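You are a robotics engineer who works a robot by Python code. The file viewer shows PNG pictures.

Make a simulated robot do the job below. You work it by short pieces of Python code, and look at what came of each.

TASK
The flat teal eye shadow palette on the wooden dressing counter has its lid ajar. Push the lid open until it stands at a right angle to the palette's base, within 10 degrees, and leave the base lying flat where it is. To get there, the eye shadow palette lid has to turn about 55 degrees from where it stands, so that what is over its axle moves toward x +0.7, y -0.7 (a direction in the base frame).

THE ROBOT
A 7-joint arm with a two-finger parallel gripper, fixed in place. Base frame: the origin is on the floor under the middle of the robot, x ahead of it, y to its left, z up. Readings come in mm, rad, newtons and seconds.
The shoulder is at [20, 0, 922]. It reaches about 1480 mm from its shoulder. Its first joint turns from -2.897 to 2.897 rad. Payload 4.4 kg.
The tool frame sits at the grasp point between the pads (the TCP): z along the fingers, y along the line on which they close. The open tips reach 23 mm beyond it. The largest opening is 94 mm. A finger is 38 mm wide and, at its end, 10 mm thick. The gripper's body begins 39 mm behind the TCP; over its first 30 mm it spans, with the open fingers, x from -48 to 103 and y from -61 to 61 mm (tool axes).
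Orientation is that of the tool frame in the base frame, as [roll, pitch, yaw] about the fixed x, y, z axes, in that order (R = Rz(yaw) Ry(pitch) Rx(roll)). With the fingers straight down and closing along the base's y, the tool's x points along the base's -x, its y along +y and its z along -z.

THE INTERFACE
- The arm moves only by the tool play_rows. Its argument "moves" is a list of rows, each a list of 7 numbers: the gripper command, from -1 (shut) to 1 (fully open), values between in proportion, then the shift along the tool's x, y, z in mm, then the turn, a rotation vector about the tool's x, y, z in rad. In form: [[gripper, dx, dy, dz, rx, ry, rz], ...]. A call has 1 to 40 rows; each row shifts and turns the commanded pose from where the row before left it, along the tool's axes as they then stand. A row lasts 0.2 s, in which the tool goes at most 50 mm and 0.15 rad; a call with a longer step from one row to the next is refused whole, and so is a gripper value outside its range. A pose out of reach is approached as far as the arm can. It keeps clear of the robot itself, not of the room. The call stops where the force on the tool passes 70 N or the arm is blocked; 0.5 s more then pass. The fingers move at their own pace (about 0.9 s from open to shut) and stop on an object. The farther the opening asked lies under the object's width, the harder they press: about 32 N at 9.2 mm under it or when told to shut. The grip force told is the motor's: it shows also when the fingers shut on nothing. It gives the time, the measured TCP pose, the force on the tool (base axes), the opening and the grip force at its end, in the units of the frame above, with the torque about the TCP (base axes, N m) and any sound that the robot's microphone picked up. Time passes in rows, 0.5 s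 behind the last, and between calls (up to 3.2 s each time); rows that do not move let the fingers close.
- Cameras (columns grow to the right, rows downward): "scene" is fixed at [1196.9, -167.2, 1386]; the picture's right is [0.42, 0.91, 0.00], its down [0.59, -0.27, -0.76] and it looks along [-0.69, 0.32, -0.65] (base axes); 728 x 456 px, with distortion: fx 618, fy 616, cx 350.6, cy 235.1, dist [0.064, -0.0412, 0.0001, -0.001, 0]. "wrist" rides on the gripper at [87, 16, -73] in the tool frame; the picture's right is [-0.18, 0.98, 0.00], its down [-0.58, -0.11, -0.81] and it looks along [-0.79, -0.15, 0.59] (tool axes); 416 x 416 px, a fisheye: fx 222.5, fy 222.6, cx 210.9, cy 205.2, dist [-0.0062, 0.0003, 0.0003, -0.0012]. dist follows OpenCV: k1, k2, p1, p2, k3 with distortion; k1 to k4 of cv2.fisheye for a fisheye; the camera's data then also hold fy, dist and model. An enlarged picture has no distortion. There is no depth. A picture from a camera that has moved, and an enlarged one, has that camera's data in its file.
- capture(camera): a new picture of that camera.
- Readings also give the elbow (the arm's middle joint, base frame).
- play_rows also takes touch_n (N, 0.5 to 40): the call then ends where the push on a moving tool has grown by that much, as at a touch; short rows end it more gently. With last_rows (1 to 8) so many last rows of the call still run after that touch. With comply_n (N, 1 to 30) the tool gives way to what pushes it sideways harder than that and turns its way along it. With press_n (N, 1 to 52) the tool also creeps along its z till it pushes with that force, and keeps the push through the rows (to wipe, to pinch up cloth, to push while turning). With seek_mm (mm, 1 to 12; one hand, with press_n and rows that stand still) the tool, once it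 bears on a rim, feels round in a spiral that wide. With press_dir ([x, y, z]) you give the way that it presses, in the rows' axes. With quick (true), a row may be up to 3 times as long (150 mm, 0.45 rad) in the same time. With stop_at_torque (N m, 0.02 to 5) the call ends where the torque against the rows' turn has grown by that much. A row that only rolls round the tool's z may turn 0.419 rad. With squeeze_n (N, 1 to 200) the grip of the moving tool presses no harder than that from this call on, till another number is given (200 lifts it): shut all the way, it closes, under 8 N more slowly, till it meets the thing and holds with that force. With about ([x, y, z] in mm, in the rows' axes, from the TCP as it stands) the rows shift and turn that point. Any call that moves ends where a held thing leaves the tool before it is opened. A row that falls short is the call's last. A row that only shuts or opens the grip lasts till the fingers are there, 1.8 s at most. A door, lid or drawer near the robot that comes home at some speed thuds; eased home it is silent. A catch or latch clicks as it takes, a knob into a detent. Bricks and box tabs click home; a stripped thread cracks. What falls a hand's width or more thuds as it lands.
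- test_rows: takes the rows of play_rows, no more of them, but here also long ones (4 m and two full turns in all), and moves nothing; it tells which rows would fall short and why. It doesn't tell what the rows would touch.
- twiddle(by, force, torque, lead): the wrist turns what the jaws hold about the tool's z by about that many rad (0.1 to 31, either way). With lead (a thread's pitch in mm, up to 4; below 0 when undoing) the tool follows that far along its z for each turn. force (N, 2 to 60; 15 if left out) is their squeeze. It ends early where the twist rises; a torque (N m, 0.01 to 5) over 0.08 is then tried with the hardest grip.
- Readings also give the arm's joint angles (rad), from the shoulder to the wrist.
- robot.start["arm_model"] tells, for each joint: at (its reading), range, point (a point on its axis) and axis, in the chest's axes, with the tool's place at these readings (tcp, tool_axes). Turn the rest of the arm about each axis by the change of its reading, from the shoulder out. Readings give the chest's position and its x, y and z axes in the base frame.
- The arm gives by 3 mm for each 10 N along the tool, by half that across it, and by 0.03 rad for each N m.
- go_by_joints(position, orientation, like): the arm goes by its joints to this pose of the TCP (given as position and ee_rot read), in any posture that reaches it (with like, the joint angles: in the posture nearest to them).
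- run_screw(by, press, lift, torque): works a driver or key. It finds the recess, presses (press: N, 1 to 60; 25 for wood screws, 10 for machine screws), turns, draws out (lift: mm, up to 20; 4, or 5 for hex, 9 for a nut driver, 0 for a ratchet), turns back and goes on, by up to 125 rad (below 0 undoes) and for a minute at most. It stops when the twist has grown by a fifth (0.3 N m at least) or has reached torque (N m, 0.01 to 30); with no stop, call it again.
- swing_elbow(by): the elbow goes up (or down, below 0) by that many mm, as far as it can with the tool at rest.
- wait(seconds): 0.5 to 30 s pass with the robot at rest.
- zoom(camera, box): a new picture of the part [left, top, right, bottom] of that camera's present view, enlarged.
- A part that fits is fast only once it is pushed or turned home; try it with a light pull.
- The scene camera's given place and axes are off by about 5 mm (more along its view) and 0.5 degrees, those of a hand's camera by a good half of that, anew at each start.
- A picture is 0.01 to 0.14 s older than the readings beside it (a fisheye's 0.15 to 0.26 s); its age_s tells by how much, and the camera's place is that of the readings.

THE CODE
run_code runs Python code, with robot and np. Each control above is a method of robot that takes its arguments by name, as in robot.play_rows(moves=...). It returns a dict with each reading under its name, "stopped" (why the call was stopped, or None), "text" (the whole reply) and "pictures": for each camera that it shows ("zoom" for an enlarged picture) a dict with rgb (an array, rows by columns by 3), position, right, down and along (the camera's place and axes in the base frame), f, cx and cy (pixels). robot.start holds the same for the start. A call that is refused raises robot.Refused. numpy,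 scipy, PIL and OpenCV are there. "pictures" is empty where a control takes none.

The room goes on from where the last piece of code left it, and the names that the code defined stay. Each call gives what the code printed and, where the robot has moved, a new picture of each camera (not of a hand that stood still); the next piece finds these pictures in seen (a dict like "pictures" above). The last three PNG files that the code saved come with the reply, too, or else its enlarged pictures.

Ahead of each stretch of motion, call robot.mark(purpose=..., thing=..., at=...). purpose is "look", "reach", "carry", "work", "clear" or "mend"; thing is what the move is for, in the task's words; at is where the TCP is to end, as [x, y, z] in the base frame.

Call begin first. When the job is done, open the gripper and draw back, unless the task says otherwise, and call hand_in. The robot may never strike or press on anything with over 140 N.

Request:
begin()

```text
The code runs in /workdir/runs/start0.
clock: 0.0
position: [718.2, 158.3, 1032.2]
ee_rot: [3.141, 0.0, 3.141]
ft_force: [-0.1, -0.2, 0.2]
moment: [-0.03, 0.02, 0.0]
finger_gap: 93.9
grasp_force: 0.1
joint angles: [-0.222, 0.054, 0.34, 1.838, 0.0, 0.909, 0.222]
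elbow: [209.6, 42.8, 1553.4]
chest position: [0.9, -0.0, 922.2]
chest axes: [[1.0, 0.0004, 0.0], [-0.0004, 1.0, 0.0], [0.0, 0.0, 1.0]]
at 0 s; pictures: scene, wrist
```

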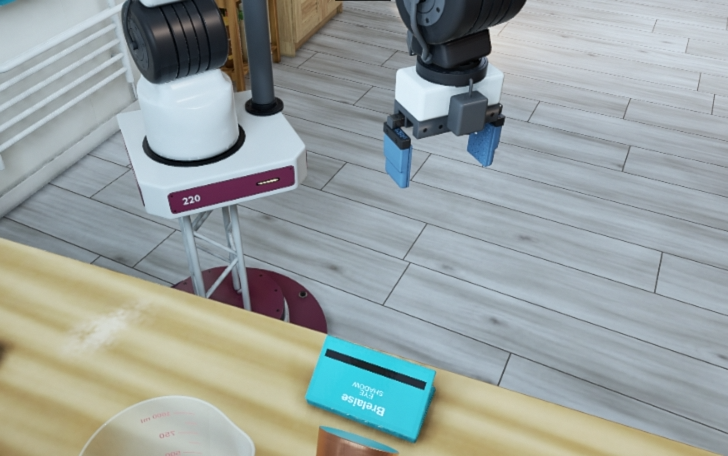

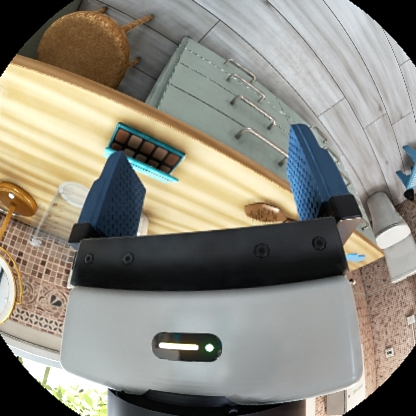

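```python
print(robot.start.keys())
for k,v in robot.start['pictures'].items():
    print(k,{a:b for a,b in v.items() if a!='rgb'})
print(robot.start['arm_model'])
z1=robot.zoom(camera='scene',box=[280,310,470,456])
z2=robot.zoom(camera='wrist',box=[85,100,205,220])
from PIL import Image
for n,z in (('z1',z1),('z2',z2)):
    p=z['pictures']['zoom']; print({a:b for a,b in p.items() if a!='rgb'},p['rgb'].shape)
    Image.fromarray(p['rgb']).save(n+'.png')
```

```text
dict_keys(['stopped', 'text', 'clock', 'position', 'ee_rot', 'ft_force', 'moment', 'finger_gap', 'grasp_force', 'joint angles', 'elbow', 'chest position', 'chest axes', 'pictures', 'arm_model'])
scene {'position': array([1196.9, -167.2, 1386. ]), 'right': array([0.4155, 0.9096, 0.    ]), 'down': array([ 0.5899, -0.2695, -0.7612]), 'along': array([-0.6924,  0.3163, -0.6486]), 'f': 618.0, 'cx': 350.6, 'cy': 235.1, 'fy': 616.0, 'dist': array([ 0.064 , -0.0412,  0.0001, -0.001 ,  0.    ]), 'model': 'radial', 'age_s': 0.113}
wrist {'position': array([ 631.6,  175.2, 1104.1]), 'right': array([ 0.1827,  0.9832, -0.0012]), 'down': array([ 0.5806, -0.1069,  0.8071]), 'along': array([ 0.7934, -0.1481, -0.5905]), 'f': 222.5, 'cx': 210.9, 'cy': 205.2, 'fy': 222.6, 'dist': array([-0.0062,  0.0003,  0.0003, -0.0012]), 'model': 'fisheye', 'age_s': 0.185}
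{'at': [-0.22218, 0.05428, 0.33999, 1.83801, 0.0, 0.90932, 0.22183], 'range': [[-2.86234, 2.86234], [-1.46608, 2.05949], [-0.45379, 1.65806], [0.03491, 2.56563], [-2.86234, 2.86234], [-2.00713, 2.00713], [-3.00197, 3.00197]], 'point': [[20.0, 0.0, -221.9], [20.0, 0.0, 0.0], [37.9, 4.0, 337.5], [208.6, 42.6, 630.8], [391.6, 84.0, 546.7], [718.2, 157.8, 286.1], [718.2, 157.8, 216.1]], 'axis': [[0.0, 0.0, -1.0], [-0.2204, 0.9754, 0.0], [-0.2204, 0.9754, 0.0], [-0.2204, 0.9754, 0.0], [0.7697, 0.1739, -0.6143], [-0.2204, 0.9754, 0.0], [0.0001, 0.0, -1.0]], 'slides': [False, False, False, False, False, False, False], 'tcp': [718.2, 157.8, 109.1], 'tool_axes': [[-1.0, -0.0004, -0.0001], [-0.0004, 1.0, 0.0], [0.0001, 0.0, -1.0]]}
{'position': array([1196.9, -167.2, 1386. ]), 'right': array([0.4155, 0.9096, 0.    ]), 'down': array([ 0.5899, -0.2695, -0.7612]), 'along': array([-0.6924,  0.3163, -0.6486]), 'f': 1932.8, 'cx': 287.7, 'cy': -234.5, 'age_s': 0.113} (453, 728, 3)
{'position': array([ 631.6,  175.2, 1104.1]), 'right': array([ 0.1827,  0.9832, -0.0012]), 'down': array([ 0.5806, -0.1069,  0.8071]), 'along': array([ 0.7934, -0.1481, -0.5905]), 'f': 617.2, 'cx': 432.1, 'cy': 365.2, 'age_s': 0.185} (416, 416, 3)
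at 0 s; pictures: z1.png, z2.png
```

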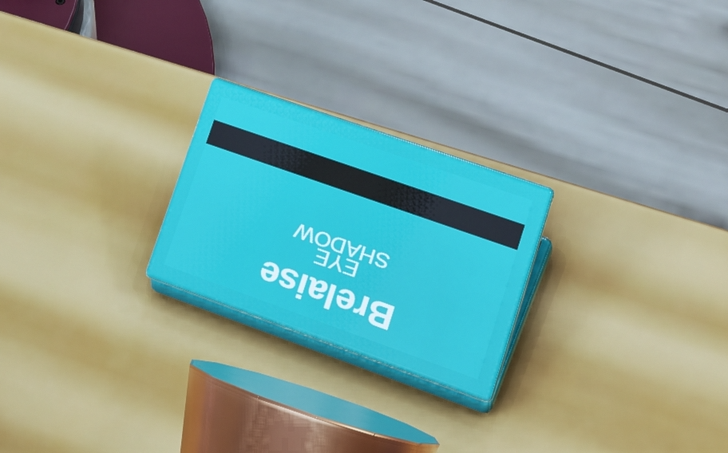

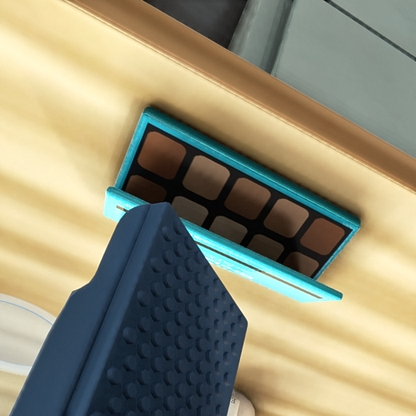

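```python
import cv2
Z={}
def zz(name,cam,box,scale=1):
    p=robot.zoom(camera=cam,box=box)['pictures']['zoom']; Z[name]=p
    im=Image.fromarray(p['rgb'])
    if scale!=1: im=im.resize((im.width*scale,im.height*scale),Image.LANCZOS)
    im.save(name+'.png'); print(name,{a:b for a,b in p.items() if a!='rgb'},p['rgb'].shape)
    return p
zz('s1','scene',[295,330,445,450],2)
zz('w1','wrist',[100,112,190,202],2)
zz('w2','wrist',[0,130,200,330],2)
```

```text
s1 {'position': array([1196.9, -167.2, 1386. ]), 'right': array([0.4155, 0.9096, 0.    ]), 'down': array([ 0.5899, -0.2695, -0.7612]), 'along': array([-0.6924,  0.3163, -0.6486]), 'f': 2352.5, 'cx': 290.2, 'cy': -361.6, 'age_s': 0.113} (453, 728, 3)
w1 {'position': array([ 631.6,  175.2, 1104.1]), 'right': array([ 0.1827,  0.9832, -0.0012]), 'down': array([ 0.5806, -0.1069,  0.8071]), 'along': array([ 0.7934, -0.1481, -0.5905]), 'f': 847.7, 'cx': 495.7, 'cy': 422.0, 'age_s': 0.185} (416, 416, 3)
w2 {'position': array([ 631.6,  175.2, 1104.1]), 'right': array([ 0.1827,  0.9832, -0.0012]), 'down': array([ 0.5806, -0.1069,  0.8071]), 'along': array([ 0.7934, -0.1481, -0.5905]), 'f': 245.9, 'cx': 428.0, 'cy': 147.4, 'age_s': 0.185} (416, 416, 3)
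at 0 s; pictures: s1.png, w1.png, w2.png
```

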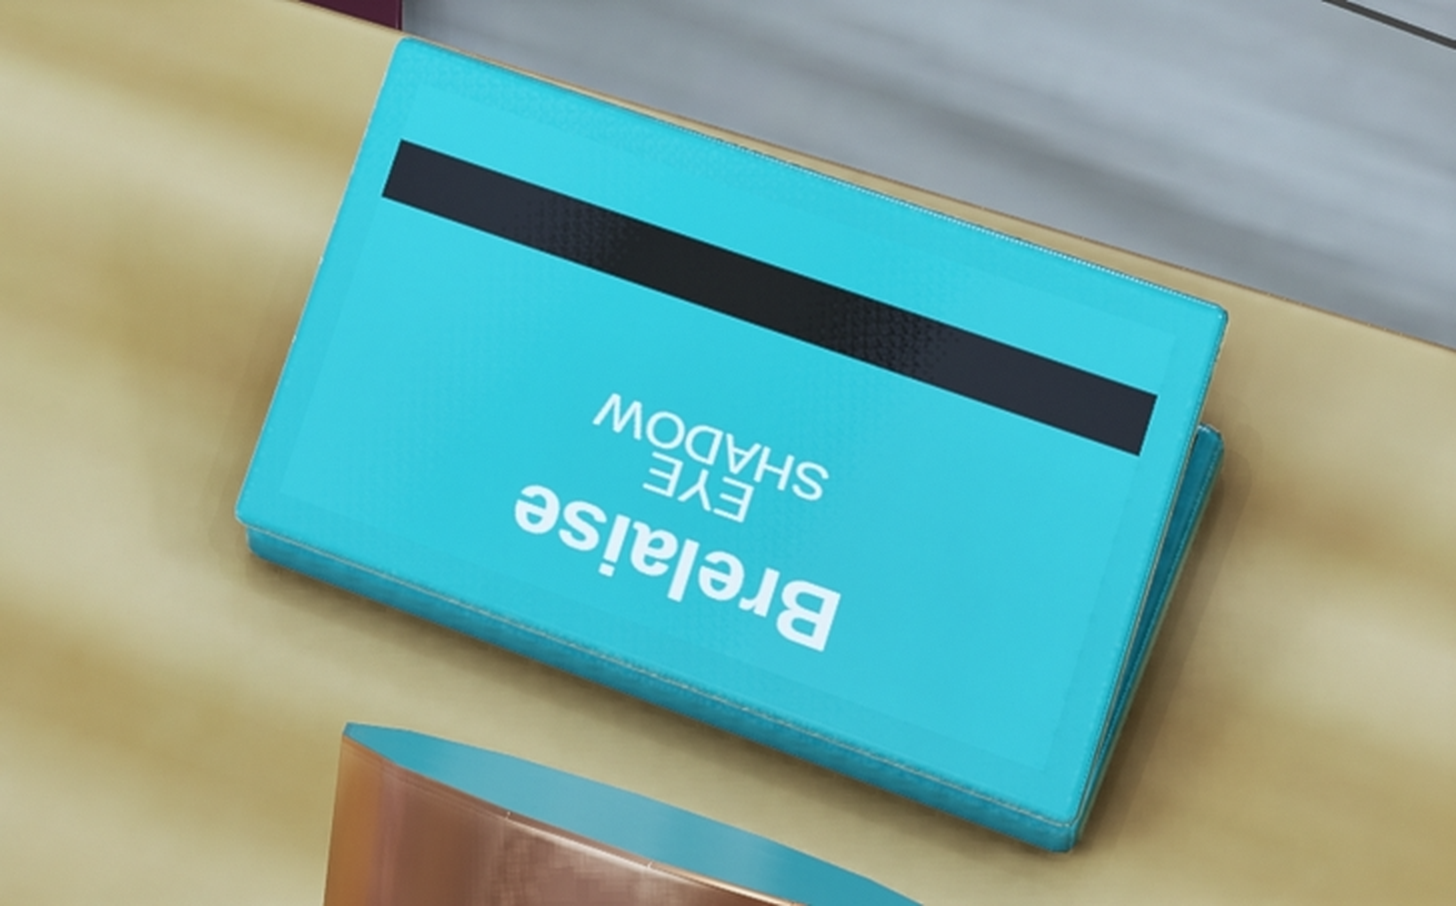

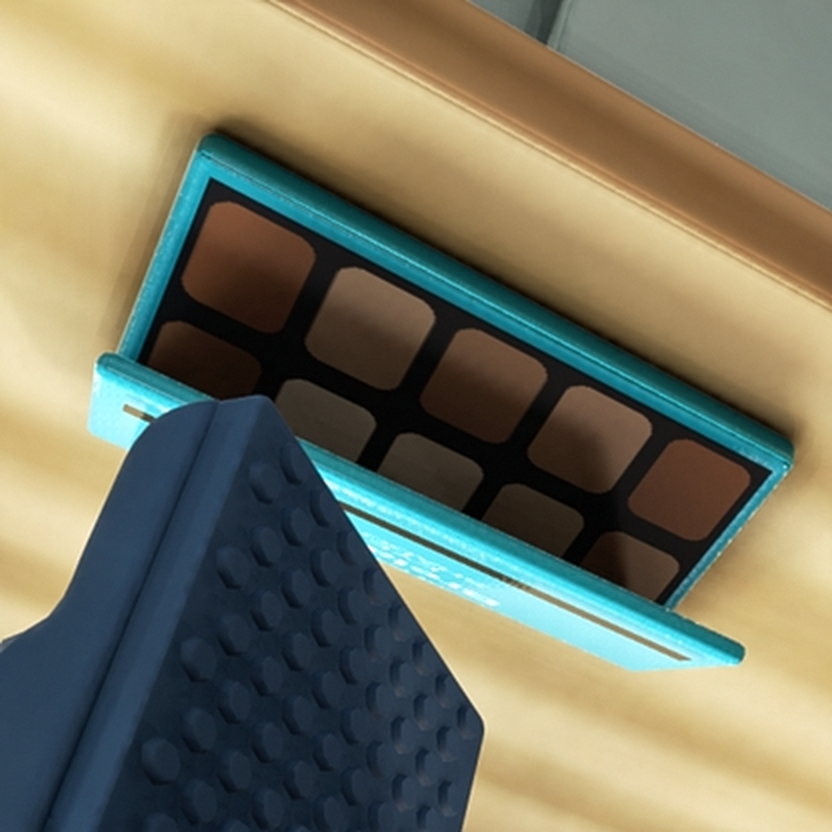

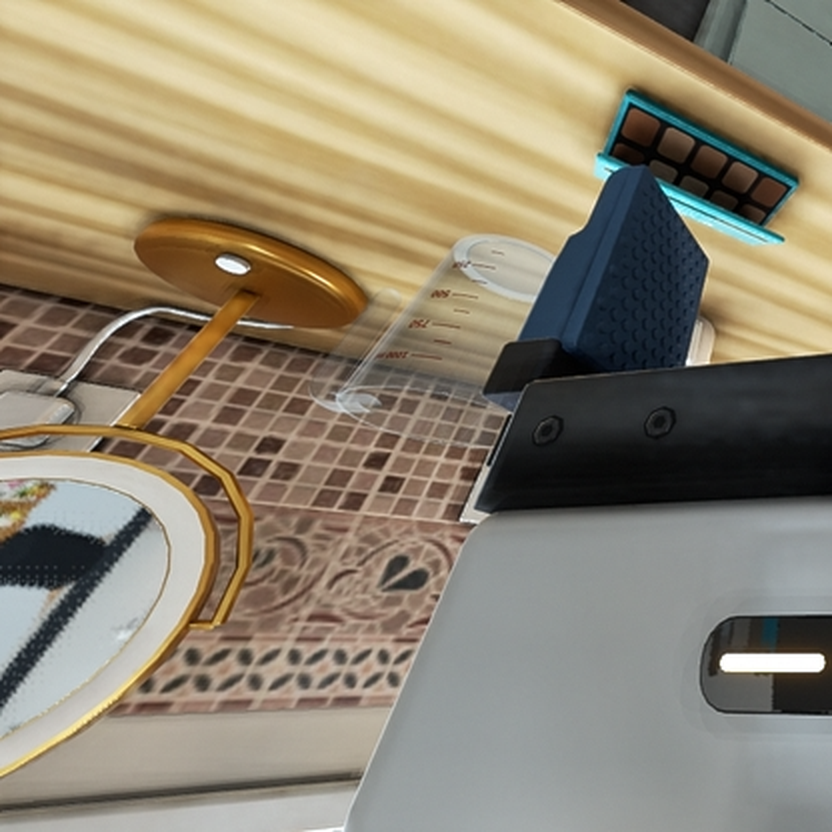

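```python
def ray(p,u,v,s=1):
    u=(u+0.5)/s-0.5; v=(v+0.5)/s-0.5
    d=p['along']+p['right']*(u-p['cx'])/p['f']+p['down']*(v-p['cy'])/p['f']
    return np.array(p['position'],float),d/np.linalg.norm(d)
def tri(*rs):
    A=np.zeros((3,3));b=np.zeros(3)
    for o,d in rs:
        M=np.eye(3)-np.outer(d,d);A+=M;b+=M@o
    x=np.linalg.solve(A,b)
    return x.round(1),[round(float(np.linalg.norm(np.cross(x-o,d))),1) for o,d in rs]
def proj(p,X,s=1):
    X=np.atleast_2d(X)-p['position']
    z=X@p['along']
    return (np.c_[p['cx']+p['f']*(X@p['right'])/z,p['cy']+p['f']*(X@p['down'])/z]+0.5)*s-0.5
S,W=Z['s1'],Z['w1']
pts={'lid free L':((402,37),(98,362)),'lid free R':((1228,309),(744,659)),
'stripe far L':((401,140),(124,404)),'stripe far R':((1157,396),(690,659)),
'base front R':((1223,432),(793,462)),'lid hinge L':((236,517),(88,430)),'lid hinge R':((1075,820),(640,672))}
for k,(a,b) in pts.items(): print(k,tri(ray(S,*a,2),ray(W,*b,2)))
```

```text
lid free L (array([785. ,  -7.6, 868. ]), [0.5, 0.5])
lid free R (array([875.8,  76.7, 867.8]), [1.1, 1.1])
stripe far L (array([797.8, -13.2, 862.2]), [0.3, 0.3])
stripe far R (array([880.4,  63.3, 861.6]), [0.7, 0.7])
base front R (array([865.6,  86.7, 821.4]), [1.1, 1.1])
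lid hinge L (array([824.9, -50.2, 829.4]), [0.1, 0.1])
lid hinge R (array([915.4,  34.5, 829.4]), [1.4, 1.4])
at 0 s; pictures: none, as the robot has not moved
```

```python
zz('s2','scene',[200,300,500,456],2)
zz('w3','wrist',[110,185,180,255],2)
zz('s3','scene',[360,60,530,200],2)
```

```text
s2 {'position': array([1196.9, -167.2, 1386. ]), 'right': array([0.4155, 0.9096, 0.    ]), 'down': array([ 0.5899, -0.2695, -0.7612]), 'along': array([-0.6924,  0.3163, -0.6486]), 'f': 1505.9, 'cx': 365.0, 'cy': -116.7, 'age_s': 0.113} (453, 728, 3)
w3 {'position': array([ 631.6,  175.2, 1104.1]), 'right': array([ 0.1827,  0.9832, -0.0012]), 'down': array([ 0.5806, -0.1069,  0.8071]), 'along': array([ 0.7934, -0.1481, -0.5905]), 'f': 1165.2, 'cx': 579.2, 'cy': 122.0, 'age_s': 0.185} (416, 416, 3)
s3 {'position': array([1196.9, -167.2, 1386. ]), 'right': array([0.4155, 0.9096, 0.    ]), 'down': array([ 0.5899, -0.2695, -0.7612]), 'along': array([-0.6924,  0.3163, -0.6486]), 'f': 2004.6, 'cx': 58.9, 'cy': 567.1, 'age_s': 0.113} (453, 728, 3)
at 0 s; pictures: s2.png, w3.png, s3.png
```

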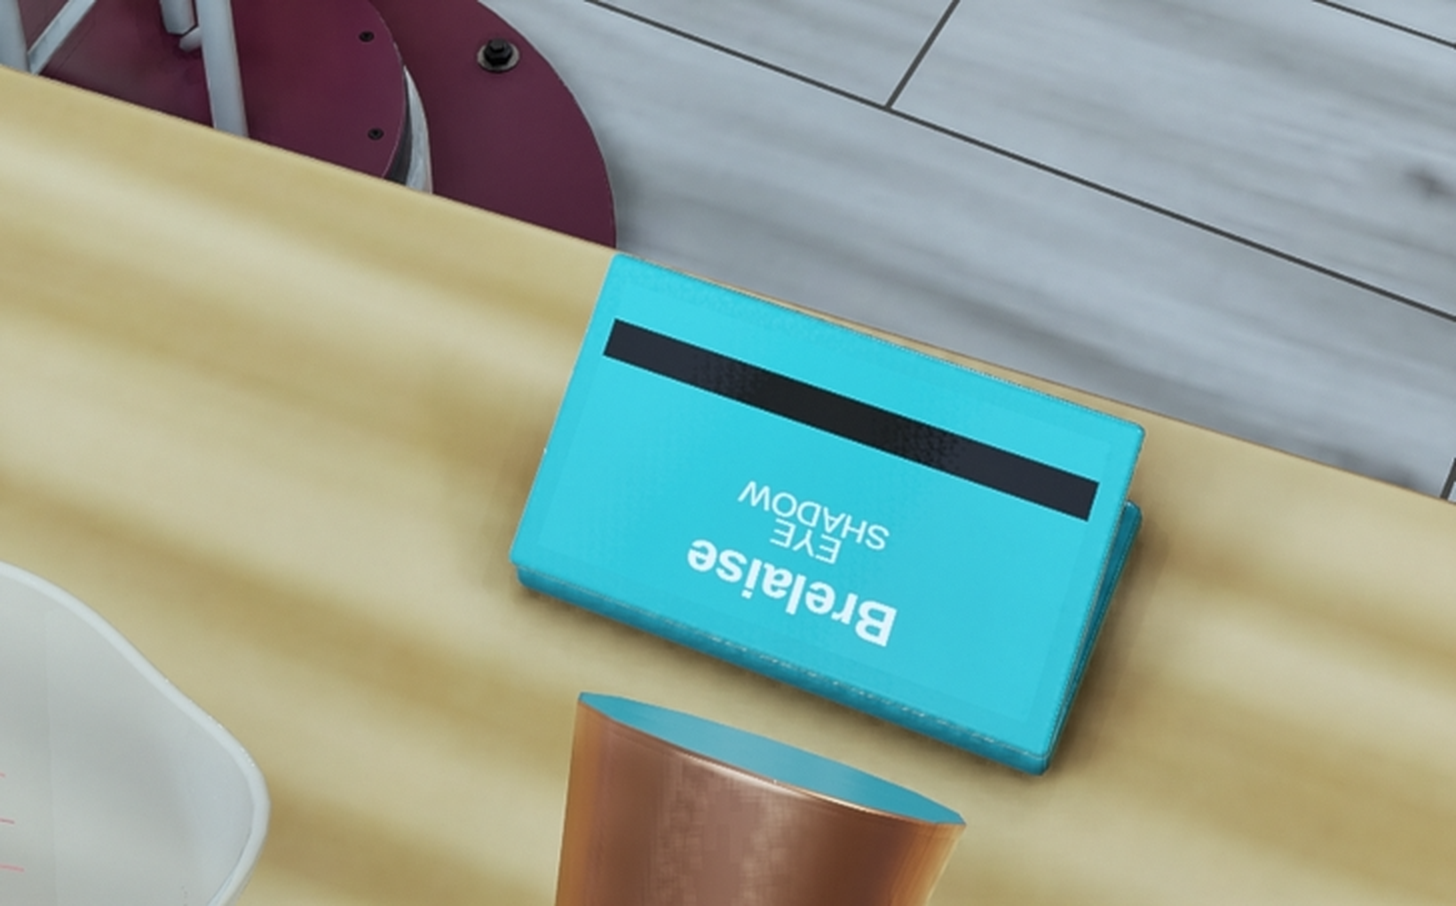

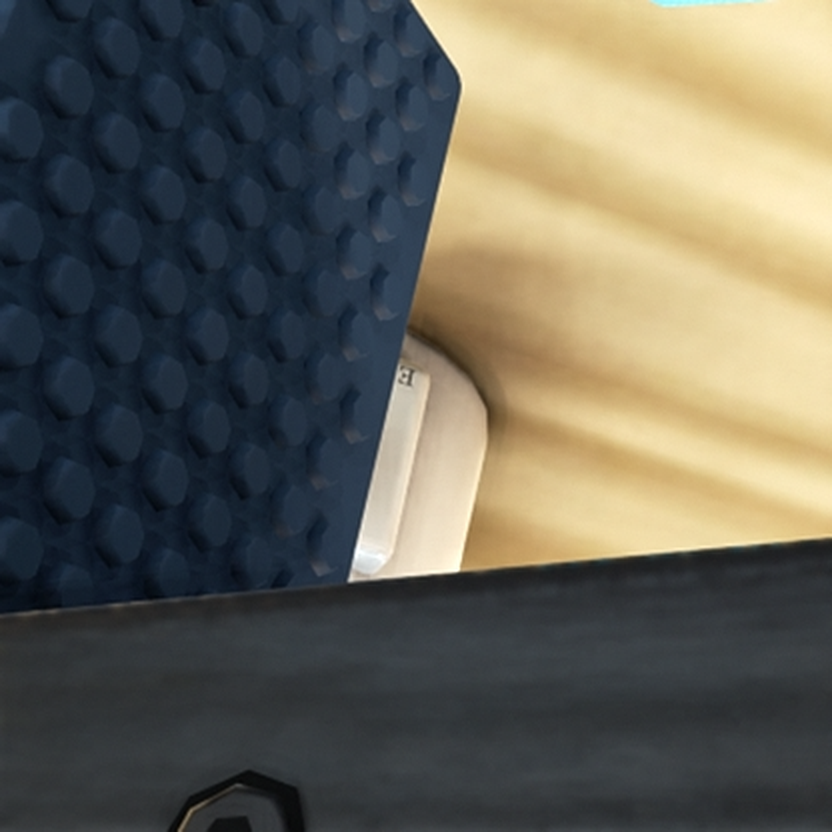

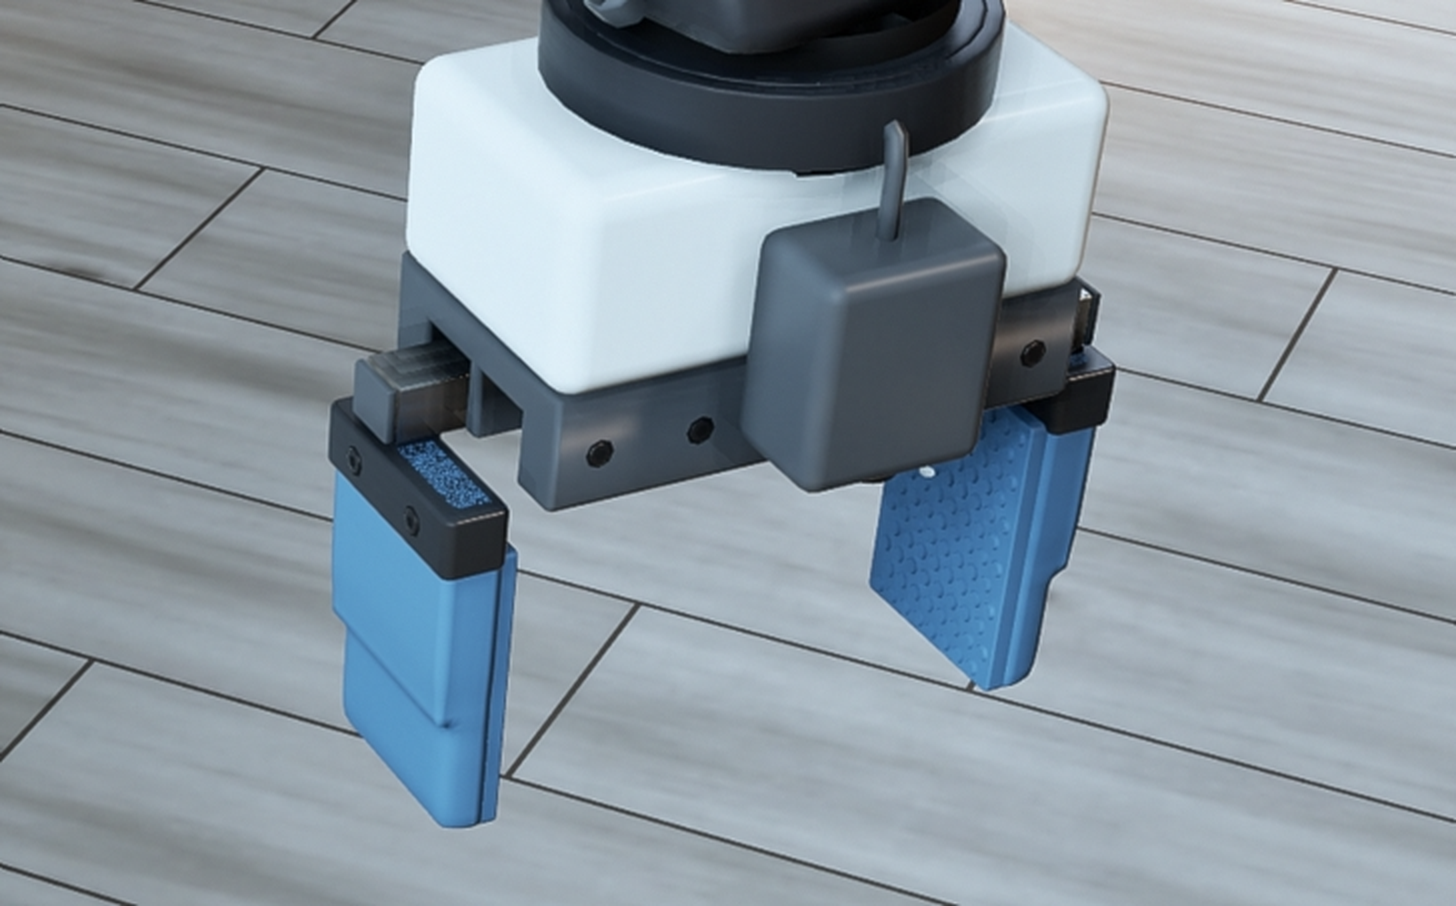

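```python
from scipy.optimize import least_squares
from scipy.spatial.transform import Rotation as Rot, Slerp
ez=np.array([0,0,1.])
def frame(yaw): 
    h=np.array([np.cos(yaw),np.sin(yaw),0]); n=np.array([np.sin(yaw),-np.cos(yaw),0]); return h,n
def corner(q,name):
    x,y,z,yaw,Wd,D,t,b,th=q[:9]; h,n=frame(yaw); O=np.array([x,y,z])
    part,fb,ud,lr=name  # part l/b ; f front,h hinge ; u up/outer, d down/inner ; L/R
    s=(-1 if lr=='L' else 1)*Wd/2*h
    if part=='b': return O+s-(D*n if fb=='f' else 0)-(b*ez if ud=='d' else 0)
    r=-n*np.cos(th)+ez*np.sin(th); m=n*np.sin(th)+ez*np.cos(th)
    return O+s+(D*r if fb=='f' else 0)+(t*m if ud=='u' else 0)
obs=[(S,'lfuL',(402,36)),(S,'lfuR',(1229,309)),(S,'lhuL',(234,520)),(S,'lhuR',(1076,824)),(S,'bhdL',(247,556)),(S,'bhdR',(1071,854)),(S,'bfuR',(1223,430)),
(W,'bfuL',(198,147)),(W,'bfuR',(795,466)),(W,'bfdL',(211,130)),(W,'bfdR',(794,443)),(W,'lfuL',(95,366)),(W,'lfdL',(105,350)),(W,'lfuR',(742,664)),(W,'lfdR',(746,648)),(W,'lhuL',(87,431)),(W,'lhuR',(638,672))]
def res(q): return np.concatenate([proj(p,corner(q,nm),2)[0]-uv for p,nm,uv in obs])
f=least_squares(res,[867,-5,824,0.748,124,70,5,9,0.6]); q0=f.x
print(q0.round(2),np.degrees(q0[[3,8]])); print(res(q0).round(0).reshape(-1,2).tolist())
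O=q0[:3].copy(); h,n=frame(q0[3]); zc=q0[2]-q0[7]
def loc(X): X=np.array(X)-O; return np.array([X@h,X@n,X[2]]).round(1)
def onz(r,z): o,d=r; return o+d*(z-o[2])/d[2]
print('counter edge',[loc(onz(ray(Z['s2'],*uv,2),zc)) for uv in [(0,68),(615,251),(1455,500)]],[loc(onz(ray(W,*uv,2),zc)) for uv in [(270,0),(830,305)]])
print('white thing foot',loc(onz(ray(Z['w3'],488,415,2),zc)),loc(onz(ray(Z['w3'],410,333,2),zc)))
print('jug foot',loc(onz(ray(Z['w2'],500,240,2),zc)))
for z in (850,900,950,1000,1050): print(z,loc(onz(ray(Z['s2'],582,695,2),z)),loc(onz(ray(Z['s2'],965,823,2),z)))
print('start',loc(robot.start['position']))
```

```text
[ 8.6803e+02 -6.4900e+00  8.2425e+02  7.5000e-01  1.2338e+02  7.0430e+01
  4.6800e+00  7.6600e+00  6.2000e-01] [42.75416277 35.58338833]
[[-6.0, 0.0], [1.0, -0.0], [-0.0, 1.0], [1.0, 4.0], [-1.0, -2.0], [6.0, 4.0], [11.0, -11.0], [1.0, 5.0], [-6.0, 3.0], [-1.0, -1.0], [-2.0, 2.0], [3.0, 4.0], [4.0, -5.0], [-9.0, 0.0], [-5.0, -5.0], [2.0, -7.0], [-8.0, -6.0]]
counter edge [array([-254.6,  -90.1,   -7.7]), array([-81. , -95.5,  -7.7]), array([ 125. , -102.3,   -7.7])] [array([ -60.5, -100.7,   -7.7]), array([  49.1, -105.9,   -7.7])]
white thing foot [ 99.8 168.4  -7.7] [ 72.  146.7  -7.7]
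jug foot [-108.9  140.3   -7.7]
850 [-26.7  38.4  25.8] [53.8 35.3 25.8]
900 [-11.9  66.7  75.8] [61.2 63.8 75.8]
950 [  3.   94.9 125.8] [ 68.5  92.4 125.8]
1000 [ 17.8 123.2 175.8] [ 75.8 120.9 175.8]
1050 [ 32.7 151.4 225.8] [ 83.1 149.5 225.8]
start [   1.9 -222.7  208. ]
at 0 s; pictures: none, as the robot has not moved
```

```python
def Rtool(phi):
    z=n*np.cos(phi)-ez*np.sin(phi); x=-h; y=np.cross(z,x); return np.c_[x,y,z]
def rows_from(p0,R0,poses,grips):
    rows=[];p,R=np.array(p0,float),R0
    for (p1,R1),g in zip(poses,grips):
        rows.append([float(g),*map(float,R.T@(p1-p)),*map(float,Rot.from_matrix(R.T@R1).as_rotvec())]); p,R=p1,R1
    return rows
def lidpt(th,r,c): # point at radius r along the lid, c off its inner face
    return O+r*(-n*np.cos(th)+ez*np.sin(th))-c*(n*np.sin(th)+ez*np.cos(th))
phi=np.radians(35); R1=Rtool(phi); print(R1.round(3))
def tcp_for(cornerpt,R): return cornerpt-R@np.array([0,-10,23.])   # upper finger's outer tip edge
p_in=tcp_for(lidpt(q0[8],58,7),R1); p_pre=p_in-32*R1[:,2]
print(p_in,p_pre,loc(p_in),loc(p_pre),'lower tip',loc(p_in+R1@[0,10,23]))
p0=np.array(robot.start['position']); R0=Rot.from_euler('xyz',robot.start['ee_rot']).as_matrix()
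N=14; sl=Slerp([0,1],Rot.from_matrix([R0,R1]))
def ease(u): return 0.5-0.5*np.cos(np.pi*u)
c1=p0+0.35*(p_pre-p0)-10*n; c2=p_pre-50*R1[:,2]
poses=[];grips=[]
for i in range(1,N+1):
    s=ease(i/N)
    poses.append(((1-s)**3*p0+3*s*(1-s)**2*c1+3*s*s*(1-s)*c2+s**3*p_pre,sl(s).as_matrix())); grips.append(max(-1,1-2*i/8))
reach=rows_from(p0,R0,poses,grips)
print(np.round(reach,2))
arc=[(p_in,R1)]+[(tcp_for(lidpt(t,58,0),R1),R1) for t in np.radians(np.linspace(36,90,8))]
print(robot.test_rows(moves=reach+rows_from(p_pre,R1,arc,[-1]*9))['text'])
```

```text
[[-0.734 -0.389  0.556]
 [-0.679  0.421 -0.601]
 [-0.    -0.819 -0.574]]
[816.5581795   49.18165776 857.30562665] [798.76346846  68.42906207 875.66007262] [  0.  -75.8  33.1] [  -0.  -102.    51.4] lower tip [  0.  -62.7  11.7]
[[ 7.500e-01 -8.100e-01 -9.100e-01  2.070e+00  1.000e-02 -0.000e+00
  -1.000e-02]
 [ 5.000e-01 -2.390e+00 -2.700e+00  6.240e+00  3.000e-02 -1.000e-02
  -3.000e-02]
 [ 2.500e-01 -3.760e+00 -4.280e+00  1.050e+01  5.000e-02 -2.000e-02
  -4.000e-02]
 [ 0.000e+00 -4.710e+00 -5.410e+00  1.476e+01  7.000e-02 -3.000e-02
  -5.000e-02]
 [-2.500e-01 -5.090e+00 -5.860e+00  1.865e+01  9.000e-02 -3.000e-02
  -7.000e-02]
 [-5.000e-01 -4.870e+00 -5.490e+00  2.164e+01  1.000e-01 -4.000e-02
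  -7.000e-02]
 [-7.500e-01 -4.170e+00 -4.440e+00  2.318e+01  1.000e-01 -4.000e-02
  -8.000e-02]
 [-1.000e+00 -3.210e+00 -3.030e+00  2.295e+01  1.000e-01 -4.000e-02
  -8.000e-02]
 [-1.000e+00 -2.220e+00 -1.690e+00  2.103e+01  1.000e-01 -4.000e-02
  -7.000e-02]
 [-1.000e+00 -1.380e+00 -7.400e-01  1.782e+01  9.000e-02 -3.000e-02
  -7.000e-02]
 [-1.000e+00 -7.400e-01 -2.500e-01  1.390e+01  7.000e-02 -3.000e-02
  -5.000e-02]
 [-1.000e+00 -3.200e-01 -9.000e-02  9.780e+00  5.000e-02 -2.000e-02
  -4.000e-02]
 [-1.000e+00 -9.000e-02 -4.000e-02  5.760e+00  3.000e-02 -1.000e-02
  -3.000e-02]
 [-1.000e+00 -1.000e-02 -1.000e-02  1.890e+00  1.000e-02 -0.000e+00
  -1.000e-02]]
every row is in reach
at 0 s; pictures: scene, wrist
```

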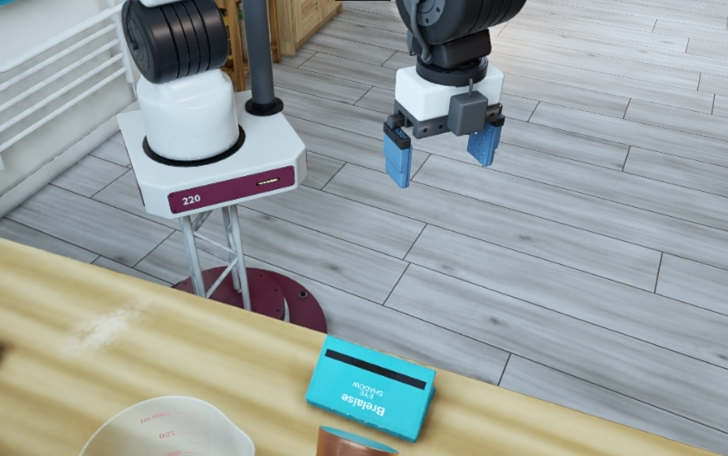

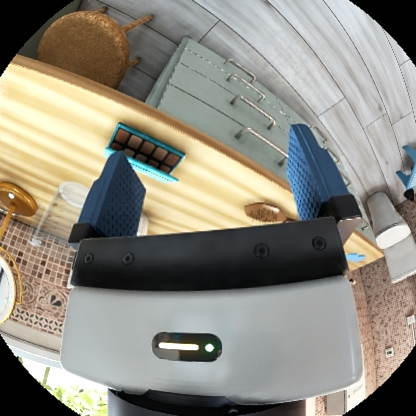

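```python
robot.mark(purpose='reach',thing='eye shadow palette lid',at=p_pre.round(1).tolist())
r=robot.play_rows(moves=reach); print(r['text'])
zz('s4','scene',[270,240,480,456],2)
zz('w4','wrist',[90,60,300,270],2)
```

```text
clock: 3.2
position: [800.4, 66.9, 875.8]
ee_rot: [-2.185, -0.001, -2.394]
ft_force: [-0.6, -0.2, -0.4]
moment: [0.04, 0.0, 0.0]
finger_gap: 0.0
grasp_force: 22.2
joint angles: [-0.25, 0.113, 0.663, 1.766, -1.569, 0.801, 0.812]
elbow: [323.5, 76.5, 1464.1]
joints allow a turn about the tool's z of: [2.618, -3.84]
chest position: [0.9, -0.0, 922.2]
chest axes: [[1.0, 0.0, 0.0], [0.0, 1.0, 0.0], [0.0, 0.0, 1.0]]
s4 {'position': array([1196.9, -167.2, 1386. ]), 'right': array([0.4155, 0.9096, 0.    ]), 'down': array([ 0.5899, -0.2695, -0.7612]), 'along': array([-0.6924,  0.3163, -0.6486]), 'f': 1303.4, 'cx': 312.6, 'cy': -10.6, 'age_s': 0.126} (453, 728, 3)
w4 {'position': array([688.8,  58.4, 902.7]), 'right': array([-0.2502,  0.5399, -0.8037]), 'down': array([0.0206, 0.8328, 0.5531]), 'along': array([ 0.9679,  0.1218, -0.2195]), 'f': 335.9, 'cx': 246.0, 'cy': 299.1, 'age_s': 0.198} (416, 416, 3)
at 3 s; pictures: scene, wrist, s4.png, w4.png
```

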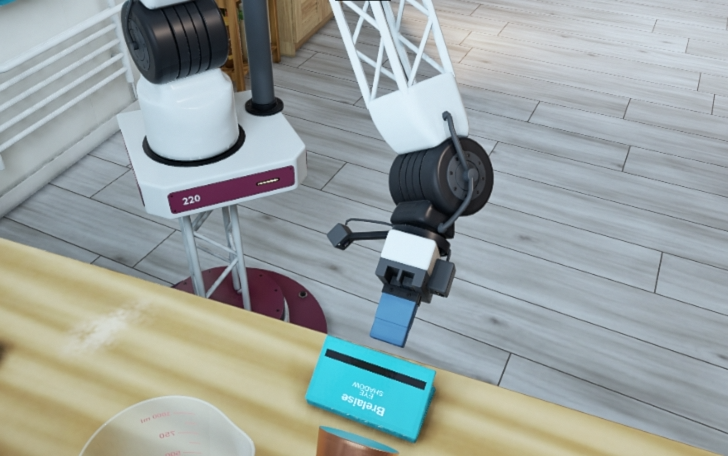

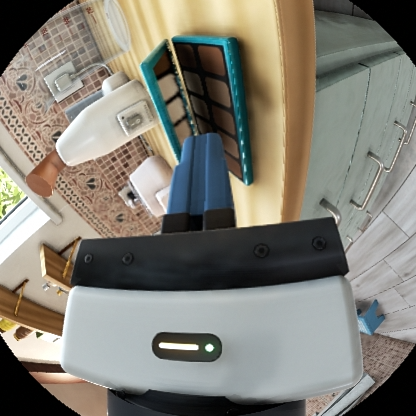

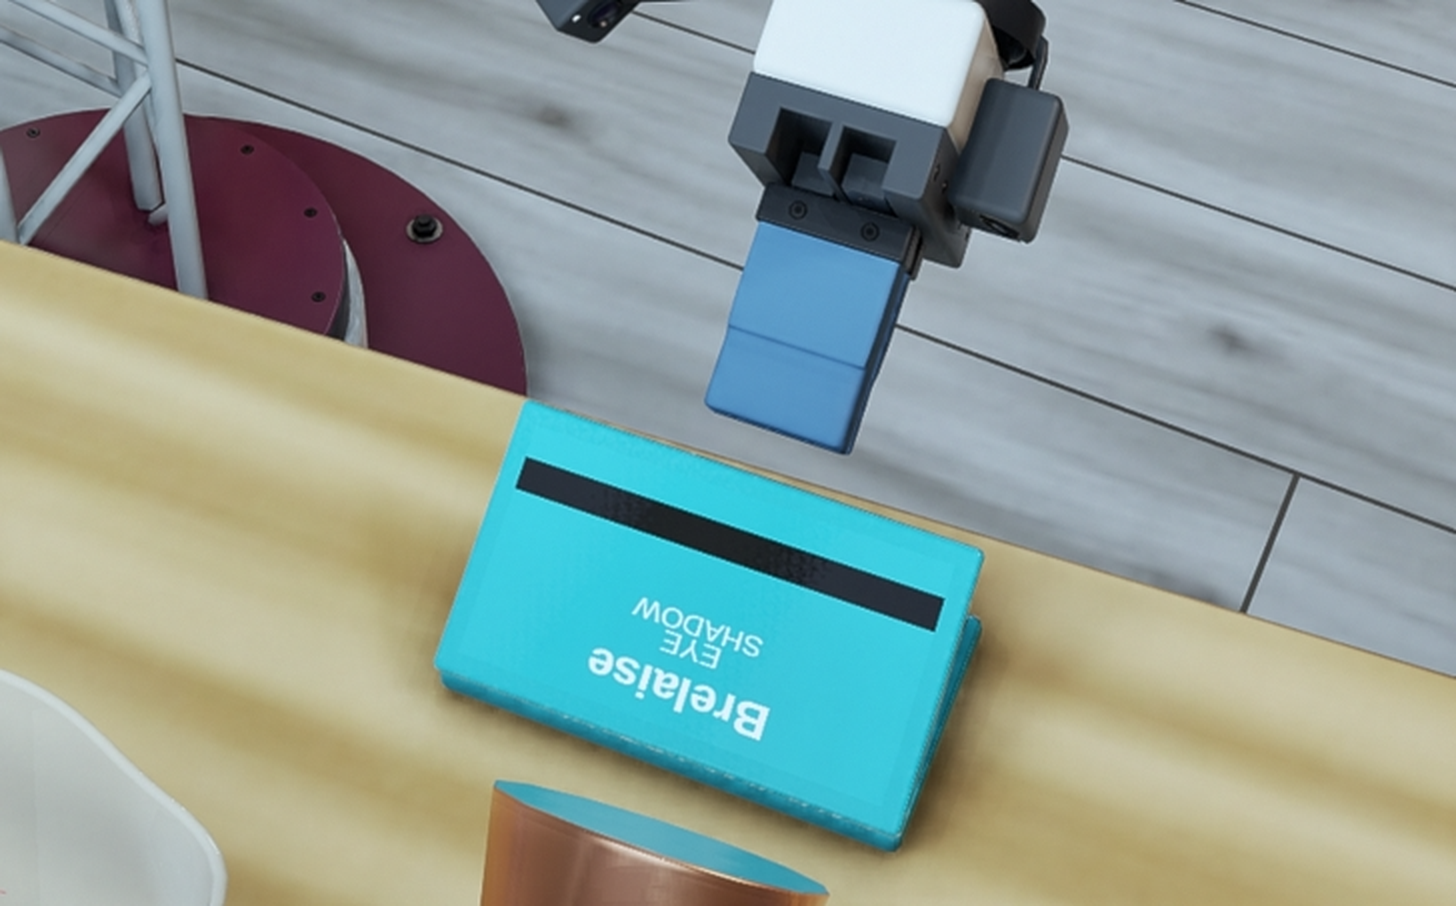

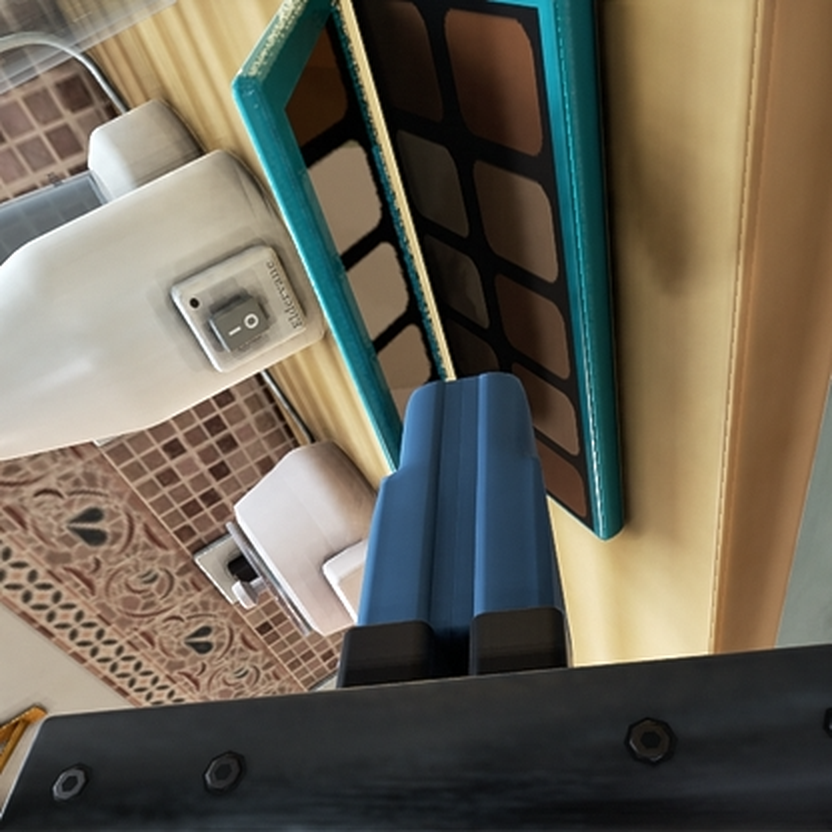

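```python
from PIL import ImageDraw
def overlay(name,q,p_tcp=None,R=None,s=2):
    p=Z[name]; im=Image.fromarray(p['rgb']); im=im.resize((im.width*s,im.height*s),Image.LANCZOS); d=ImageDraw.Draw(im)
    for part,col in (('l','red'),('b','yellow')):
        names=[part+a+b+c for a in 'fh' for b in 'ud' for c in 'LR']
        for a in names:
            for b in names:
                if a<b and sum(x!=y for x,y in zip(a,b))==1:
                    d.line([tuple(v) for v in proj(p,[corner(q,a),corner(q,b)],s)],fill=col)
    if p_tcp is not None:
        P=[p_tcp+R@np.array(v) for v in ([19,-10,23],[19,10,23],[-19,10,23],[-19,-10,23],[19,-10,23])]
        d.line([tuple(v) for v in proj(p,P,s)],fill='lime')
    im.save(name+'_o.png')
pm=np.array(r['position']);Rm=Rot.from_euler('xyz',r['ee_rot']).as_matrix()
zz('w5','wrist',[115,25,285,195],2)
overlay('w5',q0,pm,Rm); overlay('s4',q0,pm,Rm)
```

```text
w5 {'position': array([688.8,  58.4, 902.7]), 'right': array([-0.2502,  0.5399, -0.8037]), 'down': array([0.0206, 0.8328, 0.5531]), 'along': array([ 0.9679,  0.1218, -0.2195]), 'f': 372.0, 'cx': 237.6, 'cy': 432.9, 'age_s': 0.198} (416, 416, 3)
at 3 s; pictures: w5.png, w5_o.png, s4_o.png
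```

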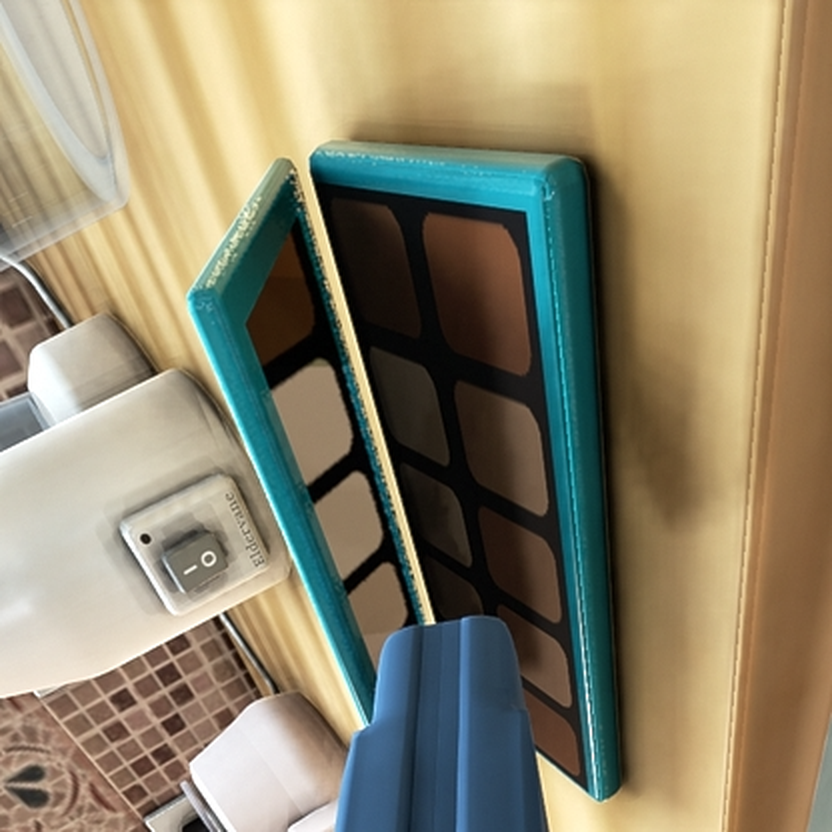

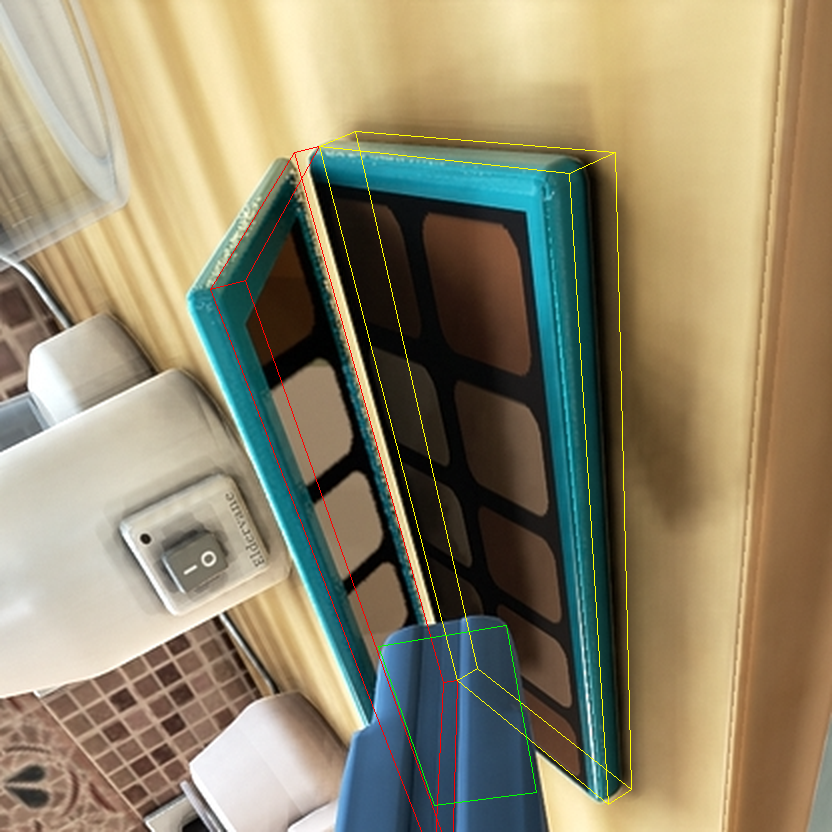

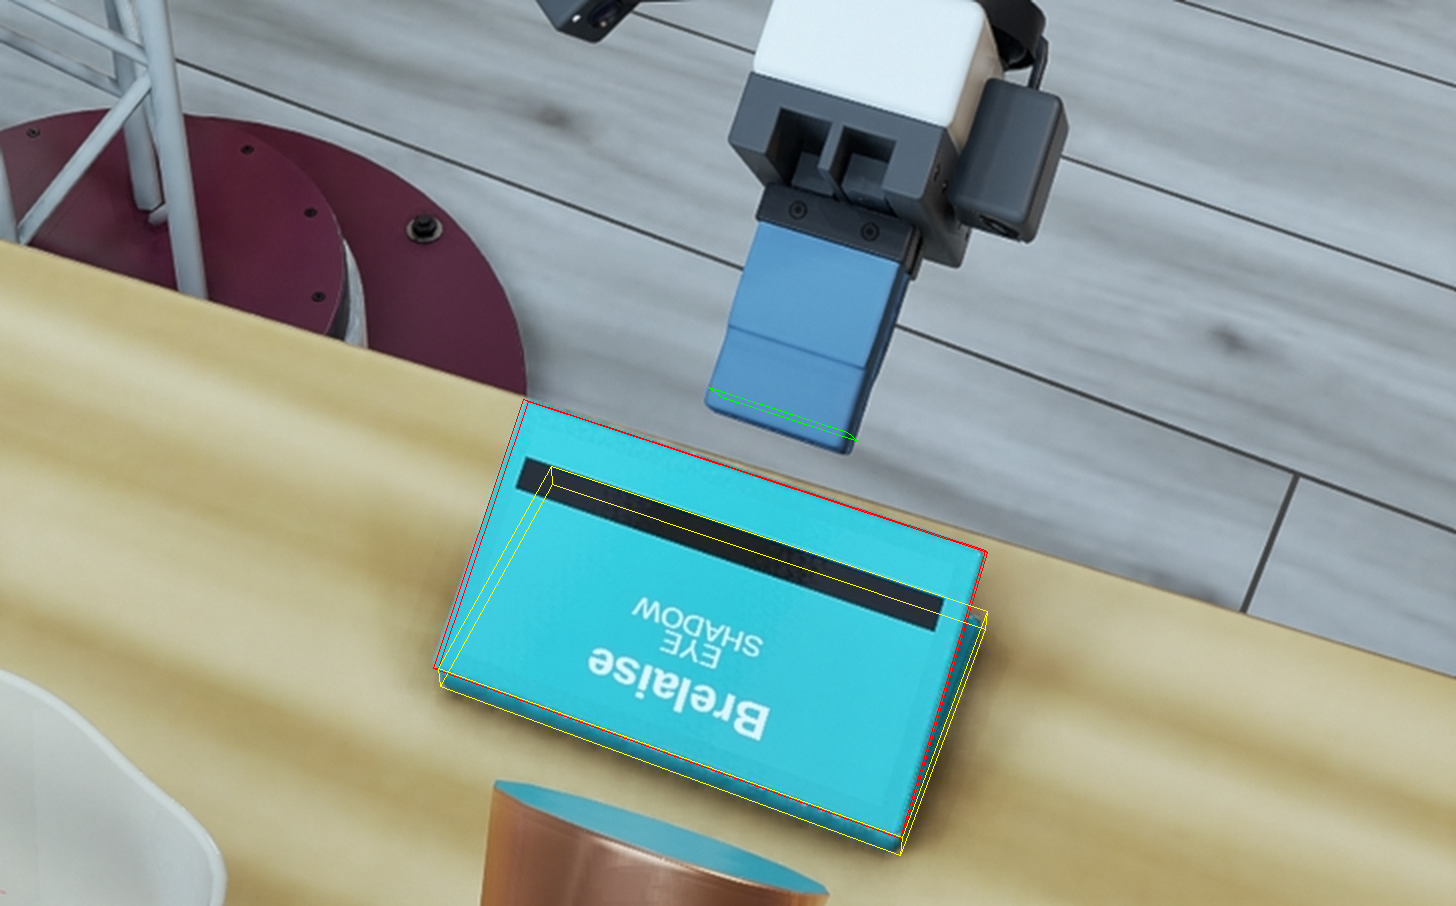

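```python
def corner(q,name):
    x,y,z,yaw,Wd,D,t,b,th,g=q[:10]; h_,n_=frame(yaw); O_=np.array([x,y,z])   # O = axle, base top is g below it, lid inner face g off it
    part,fb,ud,lr=name
    s=(-1 if lr=='L' else 1)*Wd/2*h_
    if part=='b': return O_+s-(D*n_ if fb=='f' else 0)-(b*ez if ud=='d' else 0)-g*ez
    r_=-n_*np.cos(th)+ez*np.sin(th); m=n_*np.sin(th)+ez*np.cos(th)
    return O_+s+(D*r_ if fb=='f' else 0)+(t*m if ud=='u' else 0)+g*m
def adj(p,e,wrist):
    B=np.c_[p['right'],p['down'],p['along']]; B2=B@Rot.from_rotvec(e[3:]).as_matrix()
    o=dict(p); o['position']=p['position']+B@e[:3]; o['right'],o['down'],o['along']=B2.T; return o
W5,S4=Z['w5'],Z['s4']
obs2=obs+[(W5,'bfuL',(550,178)),(W5,'bfdL',(591,158)),(W5,'bhuL',(308,156)),(W5,'bhdL',(337,138)),(W5,'bfuR',(598,804)),(W5,'bfdR',(625,789)),
(W5,'lfuL',(185,296)),(W5,'lfdL',(217,292)),(W5,'lhuL',(279,155)),(W5,'lhdL',(297,163))]
fing=[(W5,[19,-10,23],(383,630)),(W5,[19,10,23],(507,612)),(S4,[19,-10,23],(703,408)),(S4,[-19,-10,23],(848,456))]
def isS(p): return abs(p['position'][0]-1196.9)<1
def res2(v):
    q=v[:10];es=v[10:16];ew=v[16:22];out=[]
    for p,nm,uv in obs2: out+=list((proj(adj(p,es if isS(p) else ew,0),corner(q,nm),2)[0]-uv)/4)
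    for p,t,uv in fing: out+=list((proj(adj(p,es if isS(p) else ew,0),pm+Rm@np.array(t),2)[0]-uv)/4)
    out+=list(es/np.array([4,4,7,.007,.007,.007]))+list(ew/np.array([2,2,3,.004,.004,.004]))
    return np.array(out)
f=least_squares(res2,np.r_[q0,1,np.zeros(12)],x_scale='jac'); v=f.x; q1=v[:10]; es=v[10:16]; ew=v[16:22]
np.set_printoptions(suppress=True,precision=3)
print(q1,np.degrees(q1[[3,8]]),es,ew); print((res2(v)[:-12]*4).round(0).reshape(-1,2).tolist())
print('axle shift',loc(q1[:3]))
Z['w5a']=adj(W5,ew,1); overlay('w5a',q1,pm,Rm)
```

```text
[866.932  -4.918 829.904   0.753 123.19   70.302   3.54    6.841   0.608
   1.308] [43.123 34.844] [-1.11  -2.147 -6.502  0.006  0.001 -0.008] [-0.453  2.815 -1.882  0.     0.001  0.001]
[[-3.0, 2.0], [-2.0, 0.0], [1.0, -1.0], [-2.0, 0.0], [0.0, -1.0], [2.0, 3.0], [5.0, -4.0], [1.0, 3.0], [-2.0, -1.0], [-1.0, -2.0], [2.0, 1.0], [3.0, 3.0], [2.0, 1.0], [-3.0, -1.0], [-1.0, -1.0], [2.0, -2.0], [-4.0, -3.0], [0.0, -1.0], [1.0, 0.0], [-1.0, -4.0], [2.0, 2.0], [3.0, 4.0], [-3.0, 4.0], [3.0, 1.0], [-2.0, -2.0], [-3.0, 7.0], [-3.0, -6.0], [-1.0, 2.0], [1.0, -0.0], [2.0, 0.0], [-4.0, -2.0]]
axle shift [ 0.3 -1.9  5.7]
at 3 s; pictures: w5a_o.png
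```

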